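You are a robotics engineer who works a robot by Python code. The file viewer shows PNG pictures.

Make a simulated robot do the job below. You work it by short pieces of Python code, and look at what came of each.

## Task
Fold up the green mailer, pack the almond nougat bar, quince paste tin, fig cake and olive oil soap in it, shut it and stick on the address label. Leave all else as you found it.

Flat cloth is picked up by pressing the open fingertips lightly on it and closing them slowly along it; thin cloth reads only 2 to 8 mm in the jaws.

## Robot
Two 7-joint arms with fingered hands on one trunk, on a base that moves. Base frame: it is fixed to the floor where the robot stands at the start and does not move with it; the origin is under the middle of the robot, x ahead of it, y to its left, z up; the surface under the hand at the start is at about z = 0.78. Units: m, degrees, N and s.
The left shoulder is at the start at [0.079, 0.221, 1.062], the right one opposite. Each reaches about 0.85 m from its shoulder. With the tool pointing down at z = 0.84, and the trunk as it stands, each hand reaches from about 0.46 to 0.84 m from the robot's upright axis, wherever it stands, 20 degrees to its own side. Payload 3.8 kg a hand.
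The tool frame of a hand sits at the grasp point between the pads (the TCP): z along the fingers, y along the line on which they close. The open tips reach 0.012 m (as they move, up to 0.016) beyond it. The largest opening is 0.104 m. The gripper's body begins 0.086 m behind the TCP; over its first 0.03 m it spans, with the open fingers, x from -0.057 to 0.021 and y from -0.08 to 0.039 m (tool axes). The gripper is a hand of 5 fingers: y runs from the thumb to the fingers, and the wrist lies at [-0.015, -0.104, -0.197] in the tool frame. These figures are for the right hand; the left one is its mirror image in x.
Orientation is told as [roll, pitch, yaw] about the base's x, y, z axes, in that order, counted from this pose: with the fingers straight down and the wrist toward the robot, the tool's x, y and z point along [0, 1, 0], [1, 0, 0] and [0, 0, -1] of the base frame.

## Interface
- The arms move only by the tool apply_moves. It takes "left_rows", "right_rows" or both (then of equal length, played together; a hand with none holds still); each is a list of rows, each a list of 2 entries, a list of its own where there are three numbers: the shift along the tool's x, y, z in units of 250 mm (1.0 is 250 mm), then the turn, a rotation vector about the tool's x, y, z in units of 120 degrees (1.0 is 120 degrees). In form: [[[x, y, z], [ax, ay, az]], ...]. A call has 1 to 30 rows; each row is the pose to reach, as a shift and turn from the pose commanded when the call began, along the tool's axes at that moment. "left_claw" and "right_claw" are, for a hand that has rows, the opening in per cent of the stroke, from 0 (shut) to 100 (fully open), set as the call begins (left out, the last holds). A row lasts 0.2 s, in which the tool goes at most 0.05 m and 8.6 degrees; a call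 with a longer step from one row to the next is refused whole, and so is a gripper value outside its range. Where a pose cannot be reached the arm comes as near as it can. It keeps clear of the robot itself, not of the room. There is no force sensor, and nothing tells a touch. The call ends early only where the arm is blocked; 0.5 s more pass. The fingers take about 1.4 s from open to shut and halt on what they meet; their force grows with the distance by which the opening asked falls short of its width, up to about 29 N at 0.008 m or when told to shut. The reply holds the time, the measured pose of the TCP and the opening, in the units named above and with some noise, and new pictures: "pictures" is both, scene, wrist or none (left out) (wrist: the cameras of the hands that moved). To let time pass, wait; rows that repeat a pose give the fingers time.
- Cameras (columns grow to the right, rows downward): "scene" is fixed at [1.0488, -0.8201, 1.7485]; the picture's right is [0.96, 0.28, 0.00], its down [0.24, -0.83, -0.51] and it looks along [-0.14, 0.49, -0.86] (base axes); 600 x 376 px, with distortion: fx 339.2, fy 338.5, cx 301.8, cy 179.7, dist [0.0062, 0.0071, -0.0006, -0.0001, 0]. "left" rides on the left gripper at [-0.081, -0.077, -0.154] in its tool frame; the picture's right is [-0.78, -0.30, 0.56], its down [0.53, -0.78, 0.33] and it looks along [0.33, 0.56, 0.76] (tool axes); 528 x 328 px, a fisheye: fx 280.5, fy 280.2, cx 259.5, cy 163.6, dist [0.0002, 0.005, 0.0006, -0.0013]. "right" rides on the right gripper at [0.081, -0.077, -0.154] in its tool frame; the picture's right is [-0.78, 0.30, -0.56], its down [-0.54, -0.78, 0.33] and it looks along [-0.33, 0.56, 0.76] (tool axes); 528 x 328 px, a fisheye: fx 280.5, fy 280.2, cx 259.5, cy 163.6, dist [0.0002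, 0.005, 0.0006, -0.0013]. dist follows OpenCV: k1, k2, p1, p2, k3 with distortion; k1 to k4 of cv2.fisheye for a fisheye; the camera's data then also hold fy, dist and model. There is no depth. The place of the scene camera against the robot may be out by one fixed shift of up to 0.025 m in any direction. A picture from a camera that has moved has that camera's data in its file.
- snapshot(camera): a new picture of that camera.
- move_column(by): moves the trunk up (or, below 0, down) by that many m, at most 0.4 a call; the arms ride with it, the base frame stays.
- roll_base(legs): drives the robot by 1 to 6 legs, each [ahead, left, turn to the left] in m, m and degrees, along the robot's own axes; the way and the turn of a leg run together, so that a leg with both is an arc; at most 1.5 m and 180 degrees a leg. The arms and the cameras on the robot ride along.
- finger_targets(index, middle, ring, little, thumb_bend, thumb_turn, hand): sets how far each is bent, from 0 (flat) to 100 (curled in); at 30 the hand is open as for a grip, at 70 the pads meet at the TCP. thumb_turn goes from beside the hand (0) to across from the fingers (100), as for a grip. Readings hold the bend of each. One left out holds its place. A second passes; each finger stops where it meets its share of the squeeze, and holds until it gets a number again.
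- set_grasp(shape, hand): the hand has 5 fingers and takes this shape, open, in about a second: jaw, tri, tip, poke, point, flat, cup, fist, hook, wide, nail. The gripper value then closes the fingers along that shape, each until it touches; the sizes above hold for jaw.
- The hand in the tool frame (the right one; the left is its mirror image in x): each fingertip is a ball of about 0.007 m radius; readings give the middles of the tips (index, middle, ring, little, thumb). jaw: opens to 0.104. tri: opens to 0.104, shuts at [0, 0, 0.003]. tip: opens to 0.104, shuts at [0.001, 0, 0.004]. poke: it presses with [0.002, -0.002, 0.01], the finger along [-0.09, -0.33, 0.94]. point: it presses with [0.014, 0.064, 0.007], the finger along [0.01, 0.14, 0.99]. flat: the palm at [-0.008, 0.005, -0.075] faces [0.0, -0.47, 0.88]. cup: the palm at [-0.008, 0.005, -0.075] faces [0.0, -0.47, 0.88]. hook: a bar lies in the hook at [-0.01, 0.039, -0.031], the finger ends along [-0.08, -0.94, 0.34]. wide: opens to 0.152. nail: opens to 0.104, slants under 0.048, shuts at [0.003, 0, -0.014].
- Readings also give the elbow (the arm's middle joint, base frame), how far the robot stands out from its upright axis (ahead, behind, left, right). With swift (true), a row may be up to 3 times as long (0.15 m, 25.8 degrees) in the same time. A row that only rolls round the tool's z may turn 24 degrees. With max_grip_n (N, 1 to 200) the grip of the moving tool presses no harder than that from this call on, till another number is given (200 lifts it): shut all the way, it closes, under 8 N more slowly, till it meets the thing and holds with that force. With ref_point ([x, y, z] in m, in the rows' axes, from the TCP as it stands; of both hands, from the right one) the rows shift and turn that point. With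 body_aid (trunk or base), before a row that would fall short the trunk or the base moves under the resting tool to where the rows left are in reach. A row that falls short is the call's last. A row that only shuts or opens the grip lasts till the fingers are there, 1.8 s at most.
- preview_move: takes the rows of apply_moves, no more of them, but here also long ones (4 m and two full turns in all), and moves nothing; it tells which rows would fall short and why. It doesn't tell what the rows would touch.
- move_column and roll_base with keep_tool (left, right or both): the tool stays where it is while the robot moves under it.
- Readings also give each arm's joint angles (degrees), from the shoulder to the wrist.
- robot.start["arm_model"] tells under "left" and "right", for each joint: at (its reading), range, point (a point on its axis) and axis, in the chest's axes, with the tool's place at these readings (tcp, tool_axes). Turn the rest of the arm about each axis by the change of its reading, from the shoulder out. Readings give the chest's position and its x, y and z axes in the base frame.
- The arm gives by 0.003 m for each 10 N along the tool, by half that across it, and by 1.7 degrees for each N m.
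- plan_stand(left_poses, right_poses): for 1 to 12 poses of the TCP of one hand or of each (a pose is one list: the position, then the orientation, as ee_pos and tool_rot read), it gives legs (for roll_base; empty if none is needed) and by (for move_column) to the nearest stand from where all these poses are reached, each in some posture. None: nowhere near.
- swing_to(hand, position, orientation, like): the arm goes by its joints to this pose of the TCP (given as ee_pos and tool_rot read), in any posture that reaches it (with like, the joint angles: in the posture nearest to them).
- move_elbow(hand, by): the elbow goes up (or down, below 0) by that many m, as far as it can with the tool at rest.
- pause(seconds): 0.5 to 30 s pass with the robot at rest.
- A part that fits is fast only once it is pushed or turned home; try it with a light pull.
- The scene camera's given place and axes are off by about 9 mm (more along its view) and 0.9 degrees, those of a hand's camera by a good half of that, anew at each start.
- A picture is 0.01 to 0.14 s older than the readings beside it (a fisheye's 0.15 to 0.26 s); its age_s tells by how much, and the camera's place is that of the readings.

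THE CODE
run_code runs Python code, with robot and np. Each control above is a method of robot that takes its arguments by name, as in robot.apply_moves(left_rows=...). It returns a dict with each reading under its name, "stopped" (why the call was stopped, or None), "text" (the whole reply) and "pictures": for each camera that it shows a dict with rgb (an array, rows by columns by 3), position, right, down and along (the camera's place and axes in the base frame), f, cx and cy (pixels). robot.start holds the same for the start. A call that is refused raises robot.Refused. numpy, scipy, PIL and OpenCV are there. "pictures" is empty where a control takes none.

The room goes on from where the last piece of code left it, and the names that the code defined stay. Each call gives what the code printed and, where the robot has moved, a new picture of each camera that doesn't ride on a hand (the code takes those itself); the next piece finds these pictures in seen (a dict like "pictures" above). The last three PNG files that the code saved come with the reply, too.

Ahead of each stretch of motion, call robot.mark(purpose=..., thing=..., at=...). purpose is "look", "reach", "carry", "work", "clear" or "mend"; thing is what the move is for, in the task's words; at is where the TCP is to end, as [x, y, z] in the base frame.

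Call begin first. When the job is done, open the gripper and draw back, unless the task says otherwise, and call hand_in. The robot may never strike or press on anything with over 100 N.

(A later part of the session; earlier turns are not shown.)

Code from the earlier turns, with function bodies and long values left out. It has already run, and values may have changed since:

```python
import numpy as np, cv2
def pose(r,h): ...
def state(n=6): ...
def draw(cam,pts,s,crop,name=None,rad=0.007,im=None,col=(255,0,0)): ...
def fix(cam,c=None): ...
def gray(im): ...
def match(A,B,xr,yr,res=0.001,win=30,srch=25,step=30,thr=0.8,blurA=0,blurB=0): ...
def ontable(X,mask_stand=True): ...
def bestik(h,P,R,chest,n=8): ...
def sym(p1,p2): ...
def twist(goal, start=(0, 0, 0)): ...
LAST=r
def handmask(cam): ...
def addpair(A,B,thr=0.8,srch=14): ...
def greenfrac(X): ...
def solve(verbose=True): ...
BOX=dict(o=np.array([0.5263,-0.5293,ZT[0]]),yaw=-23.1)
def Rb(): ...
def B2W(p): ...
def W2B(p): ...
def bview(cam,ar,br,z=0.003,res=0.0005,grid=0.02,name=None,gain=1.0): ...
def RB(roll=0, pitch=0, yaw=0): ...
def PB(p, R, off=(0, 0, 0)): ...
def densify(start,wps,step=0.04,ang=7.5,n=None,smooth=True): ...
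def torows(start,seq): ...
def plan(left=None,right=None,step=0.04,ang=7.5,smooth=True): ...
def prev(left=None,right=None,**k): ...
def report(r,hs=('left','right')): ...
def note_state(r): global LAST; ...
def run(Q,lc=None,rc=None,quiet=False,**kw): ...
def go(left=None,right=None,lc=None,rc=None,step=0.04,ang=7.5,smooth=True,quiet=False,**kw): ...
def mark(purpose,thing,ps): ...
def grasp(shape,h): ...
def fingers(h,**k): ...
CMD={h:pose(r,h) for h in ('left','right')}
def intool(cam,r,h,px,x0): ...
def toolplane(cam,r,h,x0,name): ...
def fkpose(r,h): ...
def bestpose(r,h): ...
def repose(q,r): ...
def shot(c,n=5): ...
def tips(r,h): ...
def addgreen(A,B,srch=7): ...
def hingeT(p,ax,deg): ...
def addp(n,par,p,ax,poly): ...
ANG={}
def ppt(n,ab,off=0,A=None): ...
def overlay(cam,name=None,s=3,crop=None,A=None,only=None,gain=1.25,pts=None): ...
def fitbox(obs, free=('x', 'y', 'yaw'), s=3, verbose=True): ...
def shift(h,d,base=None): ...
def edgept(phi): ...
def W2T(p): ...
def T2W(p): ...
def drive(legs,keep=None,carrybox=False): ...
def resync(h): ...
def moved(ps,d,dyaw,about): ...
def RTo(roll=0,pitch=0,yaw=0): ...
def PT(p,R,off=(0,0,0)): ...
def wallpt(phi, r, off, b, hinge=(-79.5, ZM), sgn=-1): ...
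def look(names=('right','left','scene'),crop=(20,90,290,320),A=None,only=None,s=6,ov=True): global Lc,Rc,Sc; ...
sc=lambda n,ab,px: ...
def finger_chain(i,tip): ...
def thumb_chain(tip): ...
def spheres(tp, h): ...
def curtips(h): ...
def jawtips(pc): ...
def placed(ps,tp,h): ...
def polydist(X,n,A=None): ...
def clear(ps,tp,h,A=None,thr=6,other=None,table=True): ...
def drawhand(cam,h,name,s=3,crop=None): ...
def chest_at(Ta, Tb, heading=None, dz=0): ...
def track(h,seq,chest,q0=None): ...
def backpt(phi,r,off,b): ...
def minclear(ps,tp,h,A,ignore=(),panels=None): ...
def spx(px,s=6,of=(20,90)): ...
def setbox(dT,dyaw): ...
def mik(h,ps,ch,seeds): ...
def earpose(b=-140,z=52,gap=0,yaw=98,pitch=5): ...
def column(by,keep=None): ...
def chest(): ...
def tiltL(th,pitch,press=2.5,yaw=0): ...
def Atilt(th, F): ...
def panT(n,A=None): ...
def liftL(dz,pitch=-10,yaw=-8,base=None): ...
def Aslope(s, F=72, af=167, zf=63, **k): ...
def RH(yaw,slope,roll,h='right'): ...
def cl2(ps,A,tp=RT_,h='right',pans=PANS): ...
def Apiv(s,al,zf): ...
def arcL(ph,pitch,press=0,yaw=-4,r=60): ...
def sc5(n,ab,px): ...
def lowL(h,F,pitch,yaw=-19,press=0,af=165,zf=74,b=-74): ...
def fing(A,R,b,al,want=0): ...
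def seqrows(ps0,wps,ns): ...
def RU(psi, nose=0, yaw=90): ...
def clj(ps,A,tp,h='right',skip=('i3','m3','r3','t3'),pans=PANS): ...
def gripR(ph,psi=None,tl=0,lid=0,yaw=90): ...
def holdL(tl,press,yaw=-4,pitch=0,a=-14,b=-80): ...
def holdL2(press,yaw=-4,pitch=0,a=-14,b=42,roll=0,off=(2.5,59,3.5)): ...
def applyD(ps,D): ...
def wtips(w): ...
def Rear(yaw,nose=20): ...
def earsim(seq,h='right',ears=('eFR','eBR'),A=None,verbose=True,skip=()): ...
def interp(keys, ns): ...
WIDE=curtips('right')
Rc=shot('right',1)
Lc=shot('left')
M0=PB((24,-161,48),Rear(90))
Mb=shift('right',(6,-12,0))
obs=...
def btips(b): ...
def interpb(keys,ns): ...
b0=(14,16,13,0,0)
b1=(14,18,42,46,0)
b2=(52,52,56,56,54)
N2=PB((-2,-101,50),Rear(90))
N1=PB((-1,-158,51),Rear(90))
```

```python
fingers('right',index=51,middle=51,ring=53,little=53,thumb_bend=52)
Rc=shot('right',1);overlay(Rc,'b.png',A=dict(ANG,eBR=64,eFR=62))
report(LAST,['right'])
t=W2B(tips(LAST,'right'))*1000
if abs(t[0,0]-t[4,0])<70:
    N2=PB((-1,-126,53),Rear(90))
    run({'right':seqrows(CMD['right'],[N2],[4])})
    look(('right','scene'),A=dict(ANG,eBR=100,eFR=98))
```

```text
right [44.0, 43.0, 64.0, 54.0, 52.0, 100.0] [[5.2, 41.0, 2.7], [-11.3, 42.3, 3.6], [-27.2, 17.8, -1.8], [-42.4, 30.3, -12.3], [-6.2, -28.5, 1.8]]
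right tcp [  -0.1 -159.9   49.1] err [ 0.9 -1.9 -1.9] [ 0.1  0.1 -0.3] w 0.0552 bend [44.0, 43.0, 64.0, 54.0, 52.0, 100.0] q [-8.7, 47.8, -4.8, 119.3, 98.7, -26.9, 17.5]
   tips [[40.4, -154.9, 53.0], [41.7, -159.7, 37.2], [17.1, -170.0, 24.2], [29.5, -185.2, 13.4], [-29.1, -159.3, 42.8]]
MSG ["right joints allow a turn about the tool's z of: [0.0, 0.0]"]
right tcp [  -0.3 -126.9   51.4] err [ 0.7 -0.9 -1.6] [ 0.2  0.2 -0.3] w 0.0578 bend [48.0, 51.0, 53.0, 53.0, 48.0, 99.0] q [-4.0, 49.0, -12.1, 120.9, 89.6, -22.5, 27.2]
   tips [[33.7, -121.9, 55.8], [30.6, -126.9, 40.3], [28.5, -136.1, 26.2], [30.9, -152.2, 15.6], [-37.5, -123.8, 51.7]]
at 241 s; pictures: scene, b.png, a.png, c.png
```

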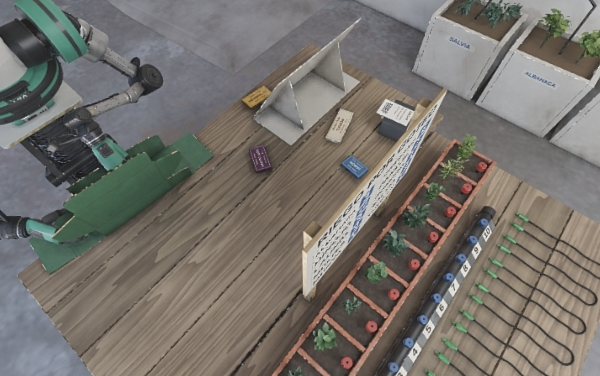

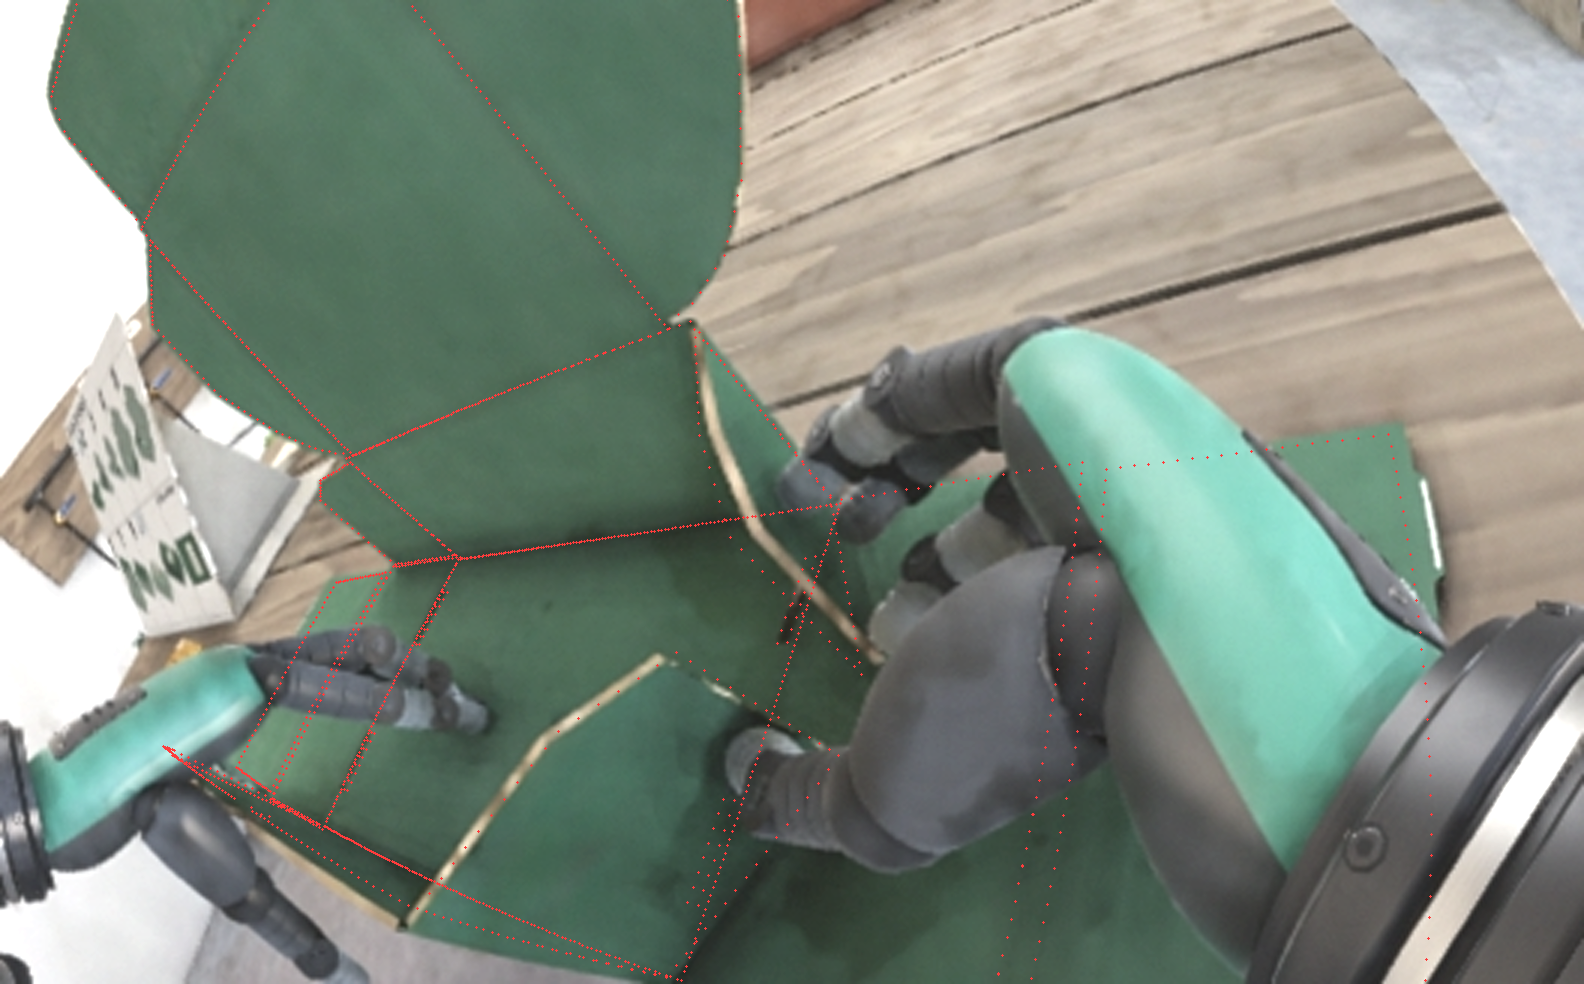

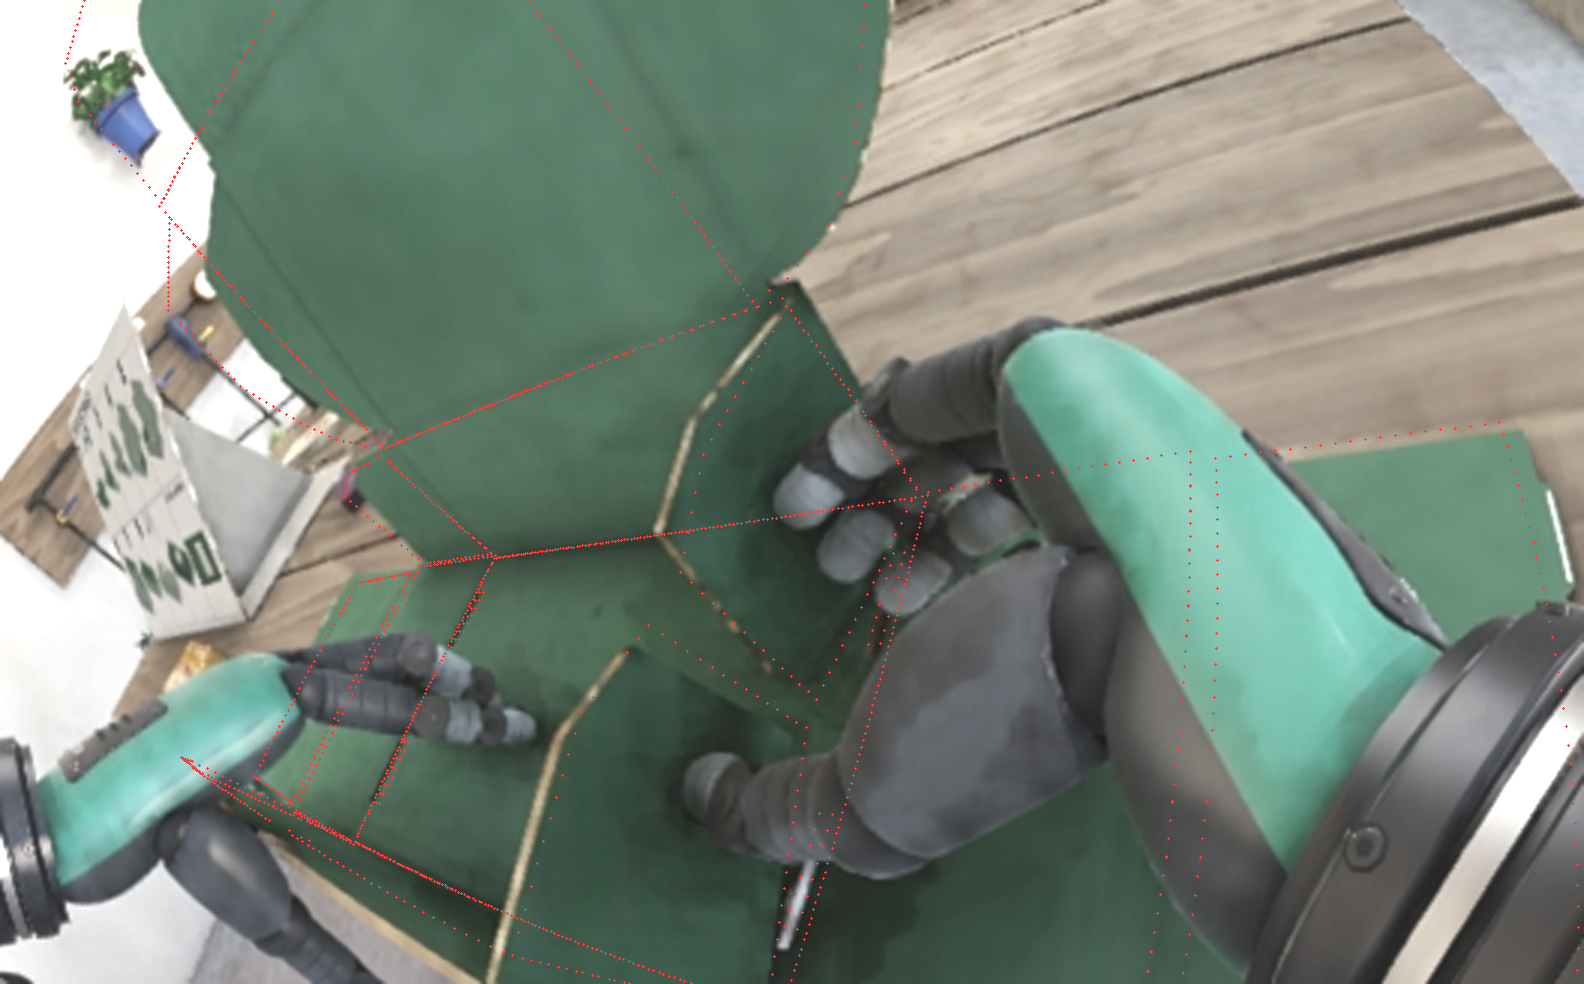

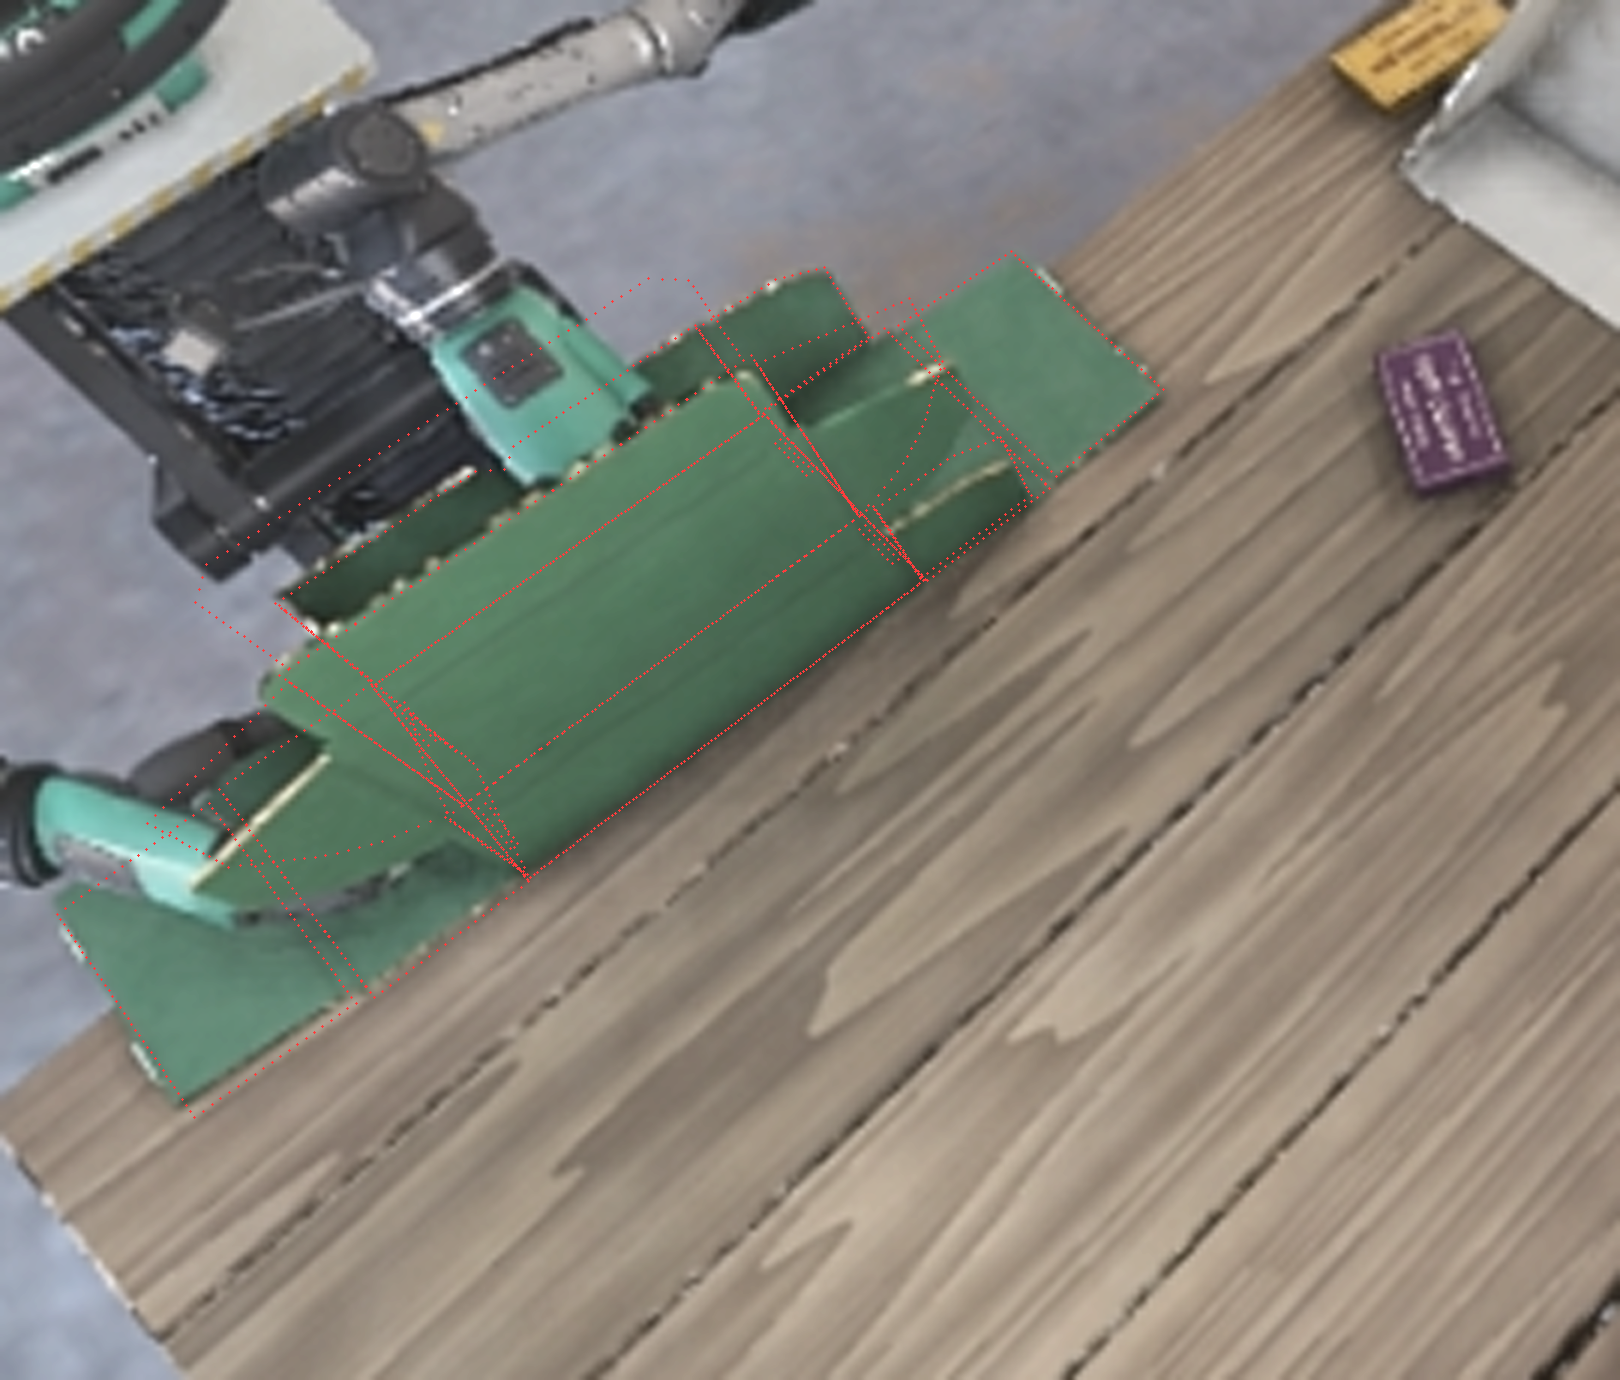

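```python
obs=[(Rc,'eBR',(160,-120.5),(790,303)),(Rc,'eBR',(157,-170),(695,415)),(Rc,'eBR',(145,-196),(658,532)),(Rc,'eBR',(83,-196),(790,690)),(Rc,'B',(163,-120.5),(797,282)),(Rc,'base',(-58,-117.5),(784,947)),(Rc,'base',(-58,117.5),(375,802)),
(Rc,'iR',(74,-295),(1523,432)),(Rc,'eFR',(-158,-170),(560,735)),(Rc,'eFR',(-146,-196),(632,648)),(Rc,'iL',(74,295),(352,575)),(Rc,'lid',(310,112),(215,175)),
sc('iR',(74,-295),(181,1108)),sc('iL',(74,295),(1165,392)),sc('iL',(-74,295),(1012,255)),sc('dR',(286,-187),(193,886)),sc('dL',(286,187),(950,367)),sc('F',(-163,-120.5),(277,598))]
ANG.update(eFR=100,eBR=100,B=80,F=86)
fitbox(obs,free=('x','y','yaw','F','B','lid','eFR','eBR'))
print(W2T(BOX['o']));report(LAST,['right'])
t=W2B(tips(LAST,'right'))*1000
for i,e in ((0,'eBR'),(1,'eBR'),(4,'eFR')):
    print(e,(np.linalg.inv(panT(e))@np.r_[t[i],1])[:3].round(1))
overlay(Rc,'a.png');
```

```text
{'x': 346.5, 'y': -479.5, 'yaw': -27.6, 'F': 84.9, 'B': 80.7, 'lid': -4.3, 'eFR': 100.2, 'eBR': 102.3} res px [3.4, -3.2, 0.6, 1.2, 0.2, -0.5, -0.7, 0.4, -0.7, 0.8, 0.1, -0.9, 0.4, 0.9, -3.9, 3.4, 1.0, 0.3, -0.8, -0.9, 2.4, 2.0, 4.4, -0.4, 0.5, 0.1, -0.5, 0.0, 0.1, -0.5, -2.3, -2.2, -0.4, -3.9, -0.8, -0.4]
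[-184.94464572  -24.75337147    0.        ]
right tcp [   4.5 -126.3   51.4] err [ 0.7 -0.9 -1.6] [ 0.2  0.2 -0.3] w 0.0578 bend [48.0, 51.0, 53.0, 53.0, 48.0, 99.0] q [-4.0, 49.0, -12.1, 120.9, 89.6, -22.5, 27.2]
   tips [[38.4, -120.8, 55.8], [35.4, -125.9, 40.3], [33.3, -135.1, 26.2], [36.0, -151.2, 15.6], [-32.8, -123.8, 51.7]]
eBR [ 126.2 -168.6   -9. ]
eBR [ 110.4 -168.   -14. ]
eFR [-125.1 -170.1  -10.4]
at 241 s; pictures: a.png
```

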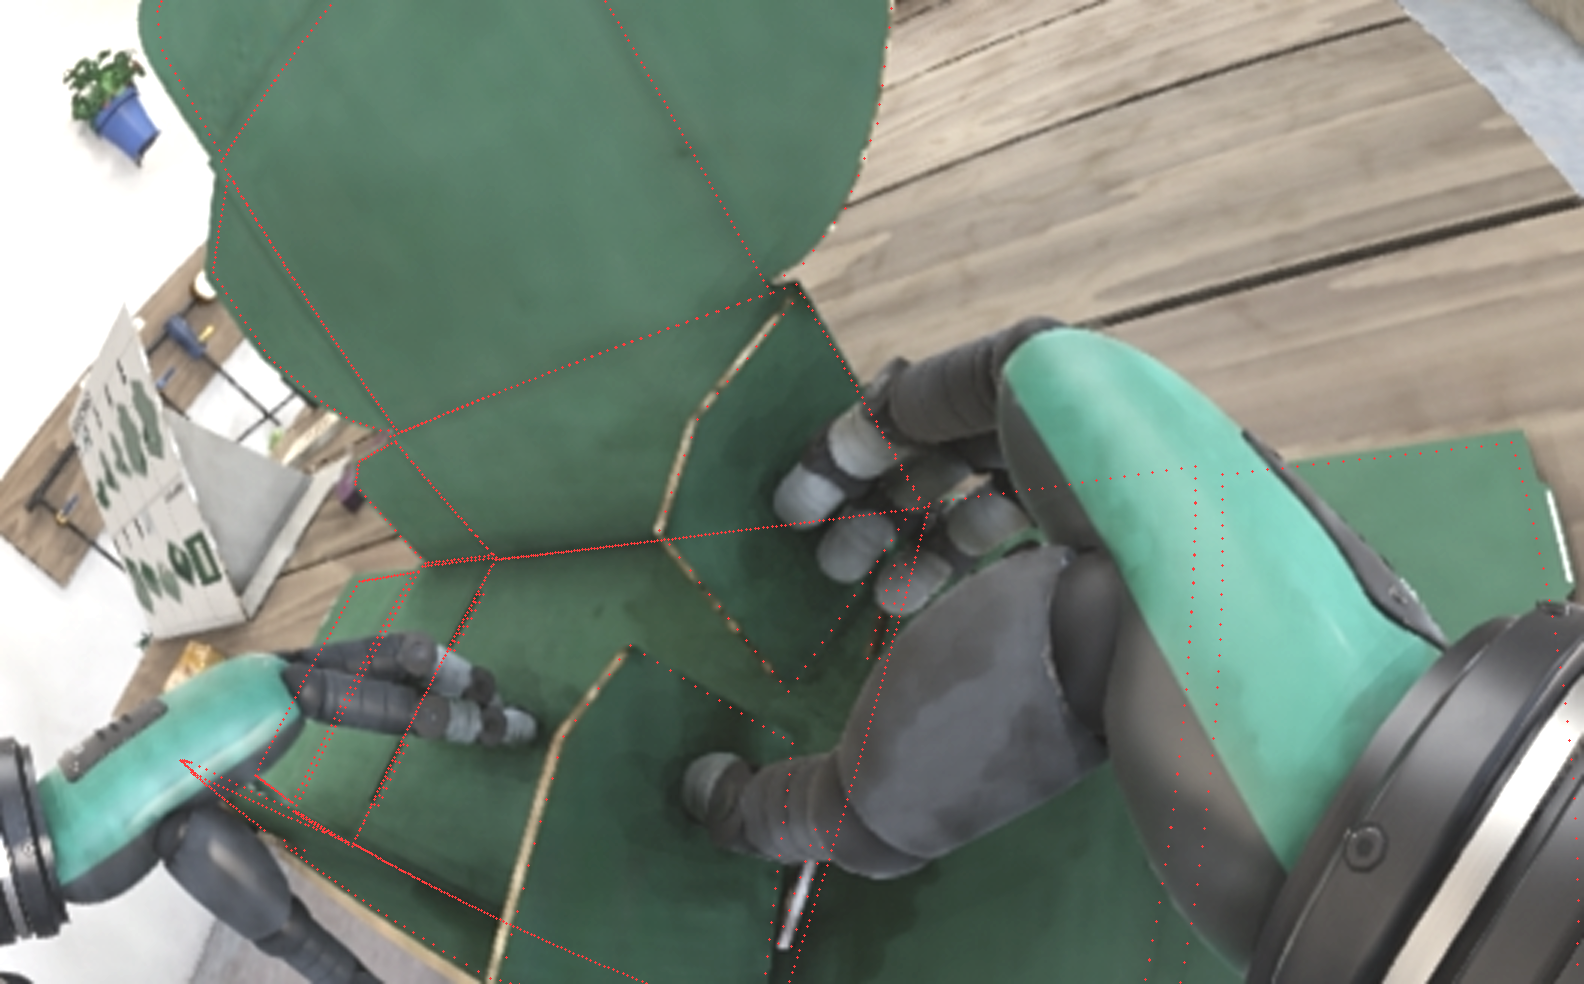

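```python
A1=dict(ANG,B=88,F=87,eBR=127,eFR=127)
pi_=ppt('eBR',(126.2,-170.5),-10.8,A1);pt_=ppt('eFR',(-125.1,-172),-12.2,A1);print(pi_.round(1),pt_.round(1))
mid0=(t[0]+t[4])/2;mid1=(pi_+pt_)/2
dy=np.degrees(np.arctan2(*(pi_-pt_)[1::-1])-np.arctan2(*(t[0]-t[4])[1::-1]));print(mid1-mid0,dy)
d=mid1-mid0;d[2]=0
N3=moved(CMD['right'],Rb()@d/1000,dy,B2W(mid0/1000))
run({'right':seqrows(CMD['right'],[N3],[4])})
look(('right','scene'),A=A1)
```

```text
[ 34.7 -99.   50.1] [-33.5 -99.2  49.9]
[-2.17334428 23.14636701 -3.77826152] -2.2142039231890456
MSG ["right joints allow a turn about the tool's z of: [140.0, 0.0]"]
right tcp [   2.8 -105.1   52.7] err [ 1.3 -2.8 -0.3] [ 0.2 -0.1 -0.3] w 0.0609 bend [46.0, 51.0, 53.0, 53.0, 48.0, 99.0] q [-3.3, 45.8, -14.8, 123.2, 72.7, -21.0, 41.1]
   tips [[42.2, -101.1, 57.0], [34.2, -106.6, 41.4], [31.9, -115.7, 27.3], [33.9, -131.9, 16.7], [-33.9, -101.7, 52.4]]
at 243 s; pictures: scene, a.png, c.png
```

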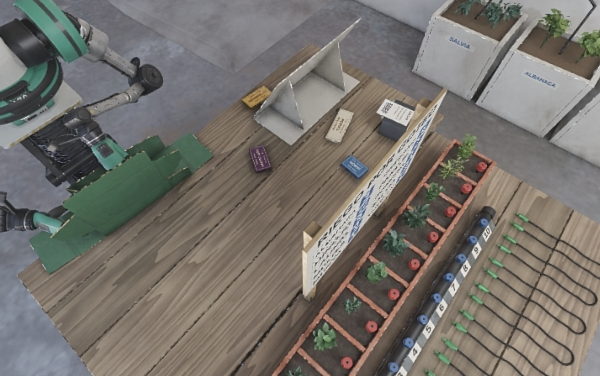

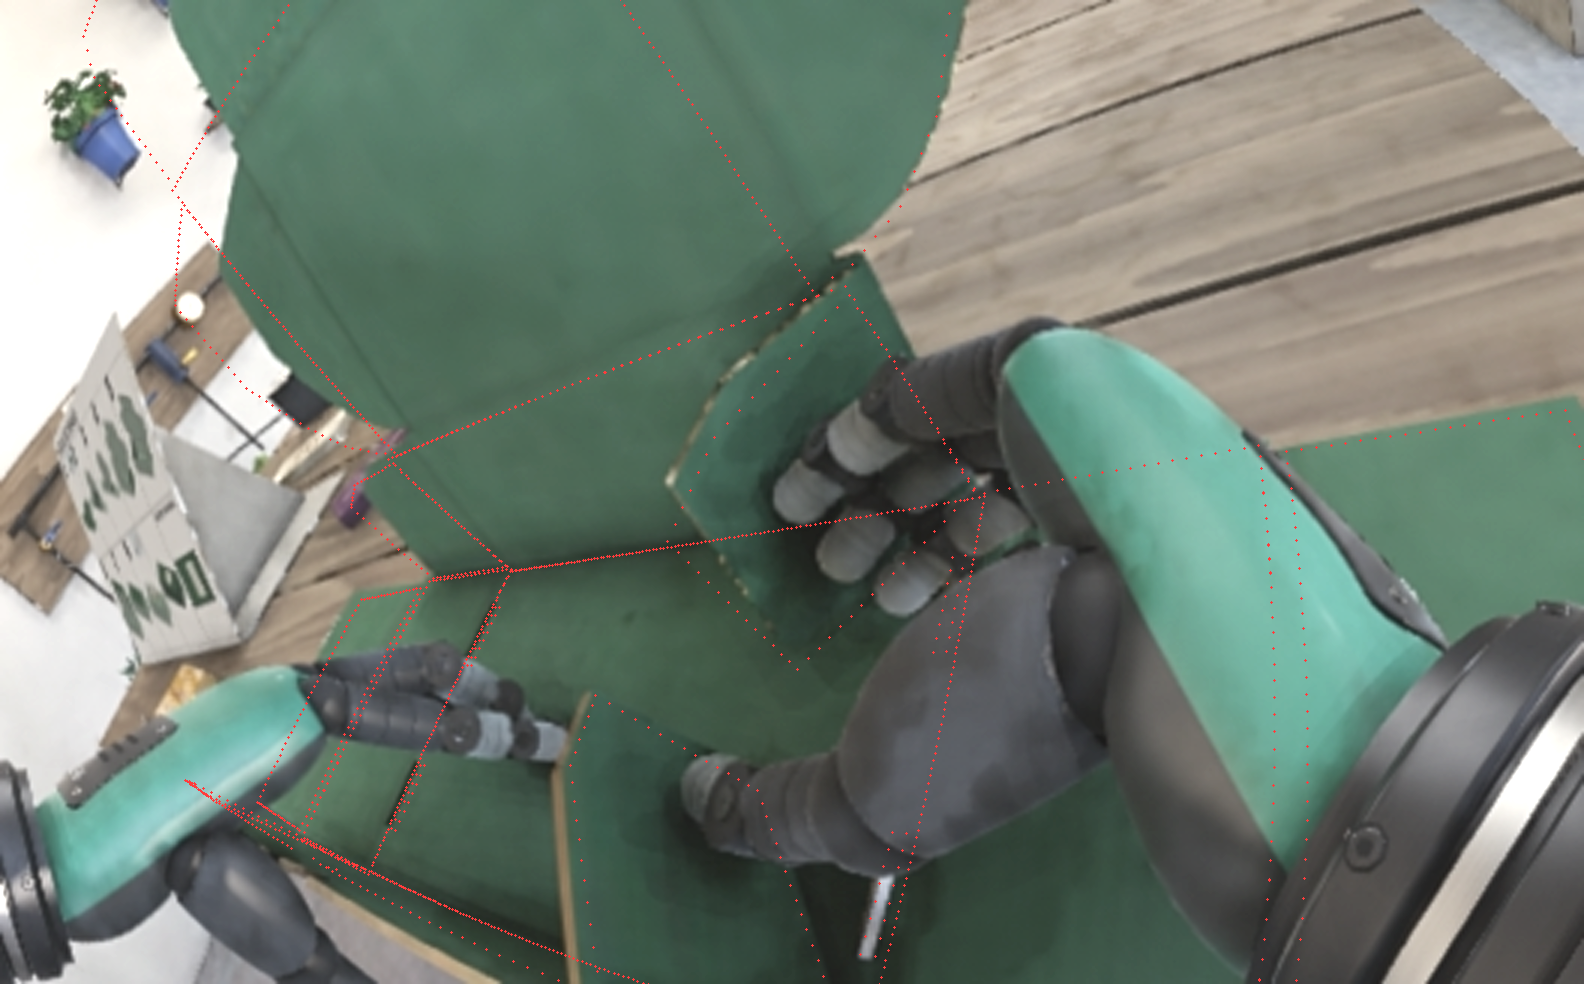

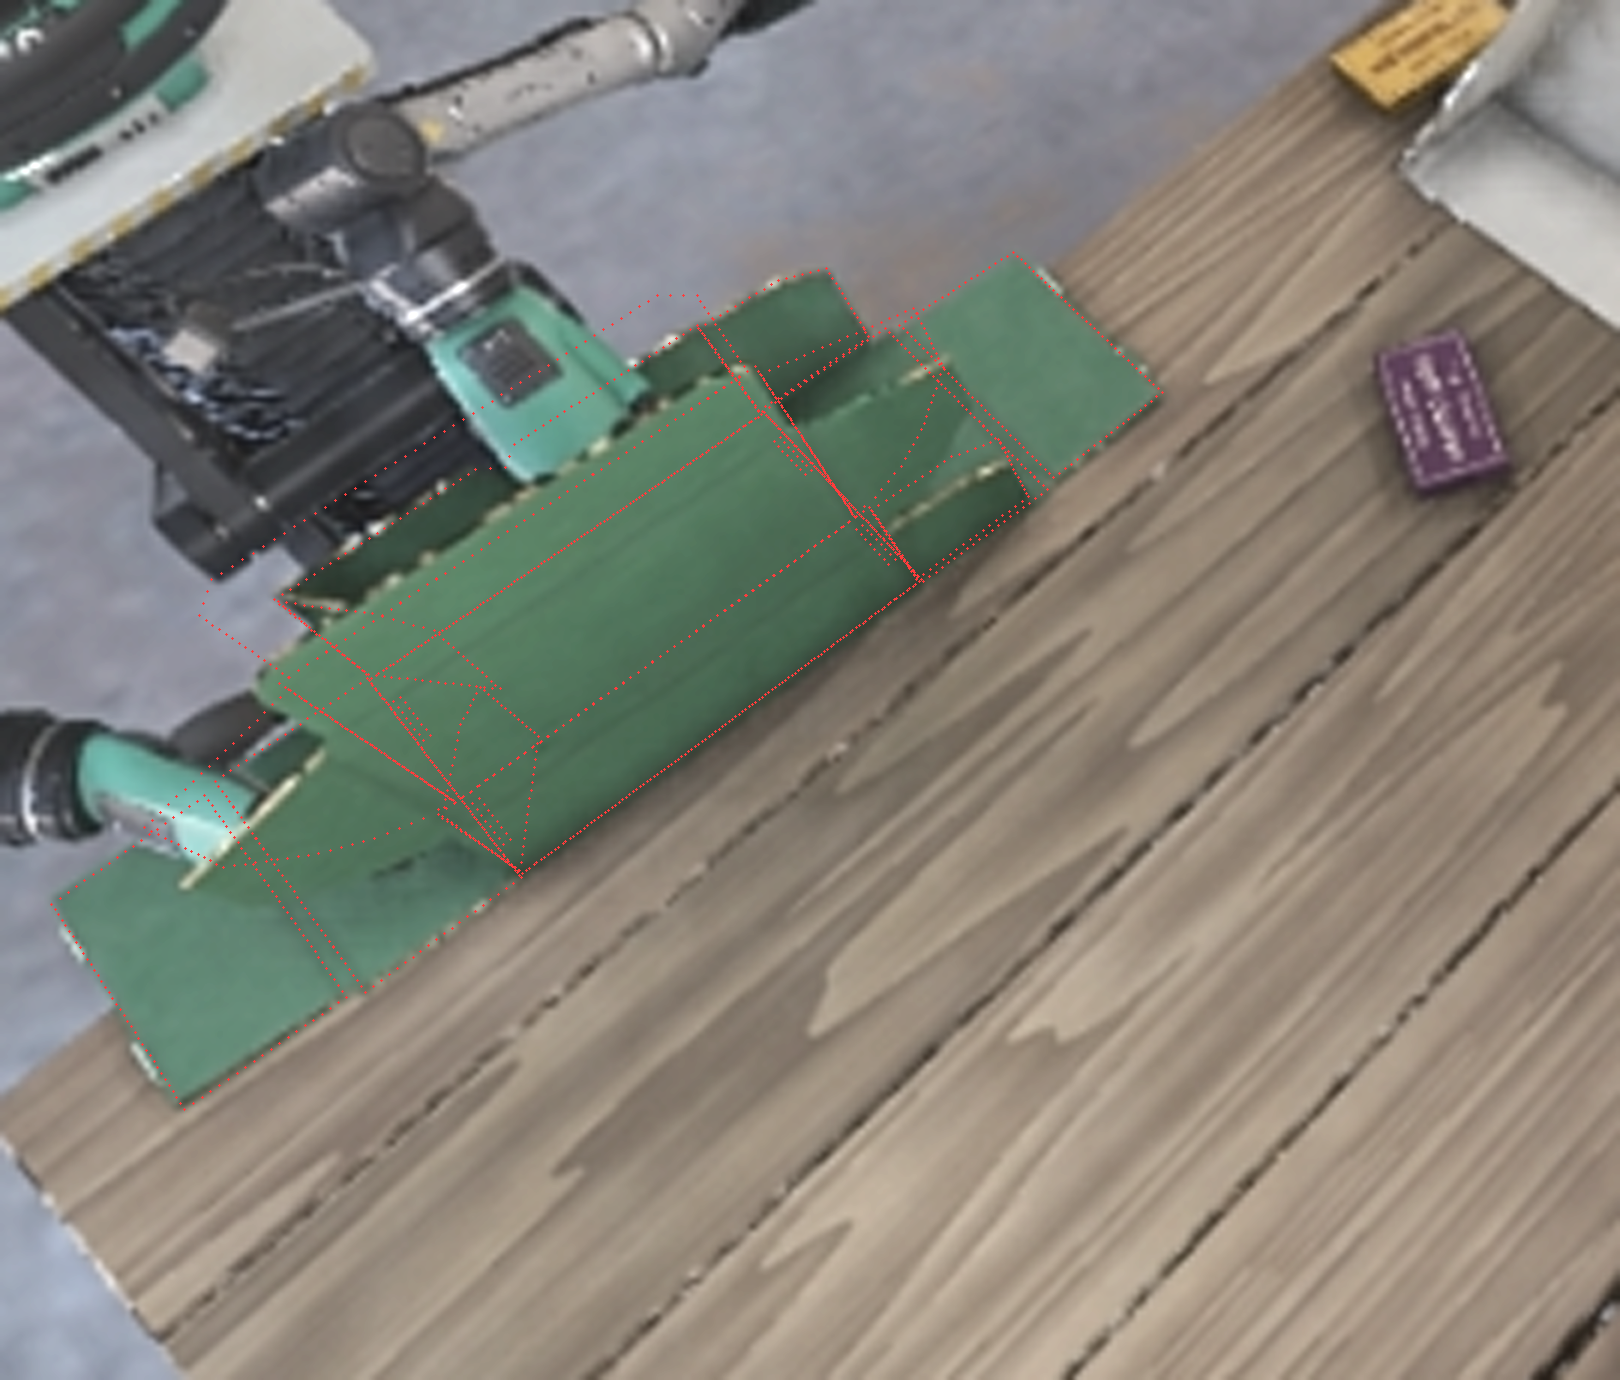

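```python
obs=[(Rc,'eBR',(157,-170),(725,382)),(Rc,'eBR',(145,-196),(669,482)),(Rc,'B',(163,-120.5),(860,254)),(Rc,'base',(-58,-117.5),(865,957)),(Rc,'base',(-58,117.5),(391,828)),
(Rc,'iR',(74,-295),(1574,397)),(Rc,'eFR',(-158,-170),(558,765)),(Rc,'eFR',(-146,-196),(587,694)),(Rc,'iL',(74,295),(355,591)),(Rc,'lid',(310,112),(238,160)),
sc('iR',(74,-295),(178,1108)),sc('iL',(74,295),(1165,392)),sc('iL',(-74,295),(1012,255)),sc('dR',(286,-187),(181,886)),sc('dL',(286,187),(945,360)),sc('F',(-163,-120.5),(275,598))]
ANG.update(eFR=127,eBR=127)
fitbox(obs,free=('x','y','yaw','F','B','lid','eFR','eBR'))
print(W2T(BOX['o']))
overlay(Rc,'a.png');
```

```text
{'x': 347.7, 'y': -480.1, 'yaw': -27.9, 'F': 86.2, 'B': 78.1, 'lid': -1.4, 'eFR': 128.1, 'eBR': 123.8} res px [0.2, -0.2, -0.1, -0.0, 0.2, 0.9, 0.6, -1.5, 1.2, -1.0, -2.6, 4.5, 1.8, 0.9, 0.3, 1.0, 2.8, 1.5, 0.8, 0.7, 0.8, 0.1, -0.1, 0.6, 0.7, -0.1, 0.1, -1.1, 1.4, -1.4, 0.1, -0.1]
[-183.64516103  -24.79813278    0.        ]
at 243 s; pictures: a.png
```

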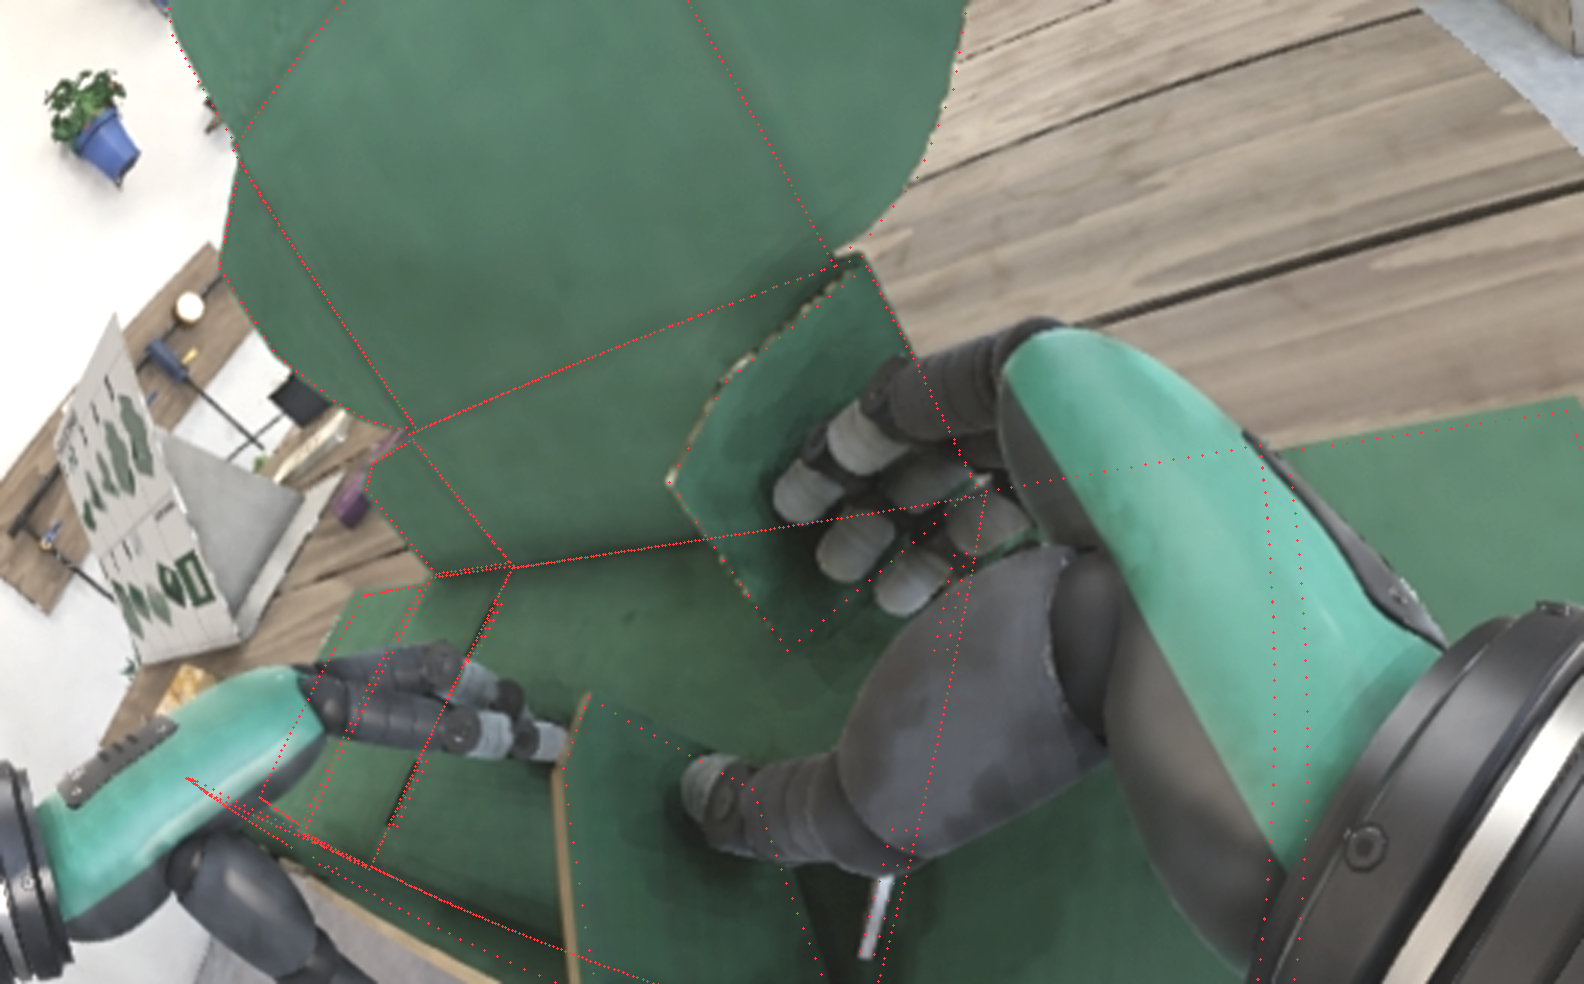

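```python
N4=shift('right',(4,-46,0))
mark('clear','green mailer: right ears',N4)
run({'right':seqrows(CMD['right'],[N4],[3])});resync('right')
look(('right','scene'),A=dict(ANG,eFR=89,eBR=86,B=80))
```

```text
MSG ["right joints allow a turn about the tool's z of: [0.0, 0.0]"]
right tcp [   5.1 -148.7   51.3] err [ 0.4 -0.4 -1.7] [ 0.2 -0.1 -0.4] w 0.0603 bend [46.0, 51.0, 53.0, 53.0, 48.0, 98.0] q [-8.1, 52.1, -8.9, 121.4, 94.7, -19.4, 24.0]
   tips [[44.4, -144.3, 55.1], [36.4, -149.9, 39.5], [34.1, -159.0, 25.4], [36.2, -175.2, 14.8], [-31.8, -144.9, 52.8]]
at 244 s; pictures: scene, a.png, c.png
```

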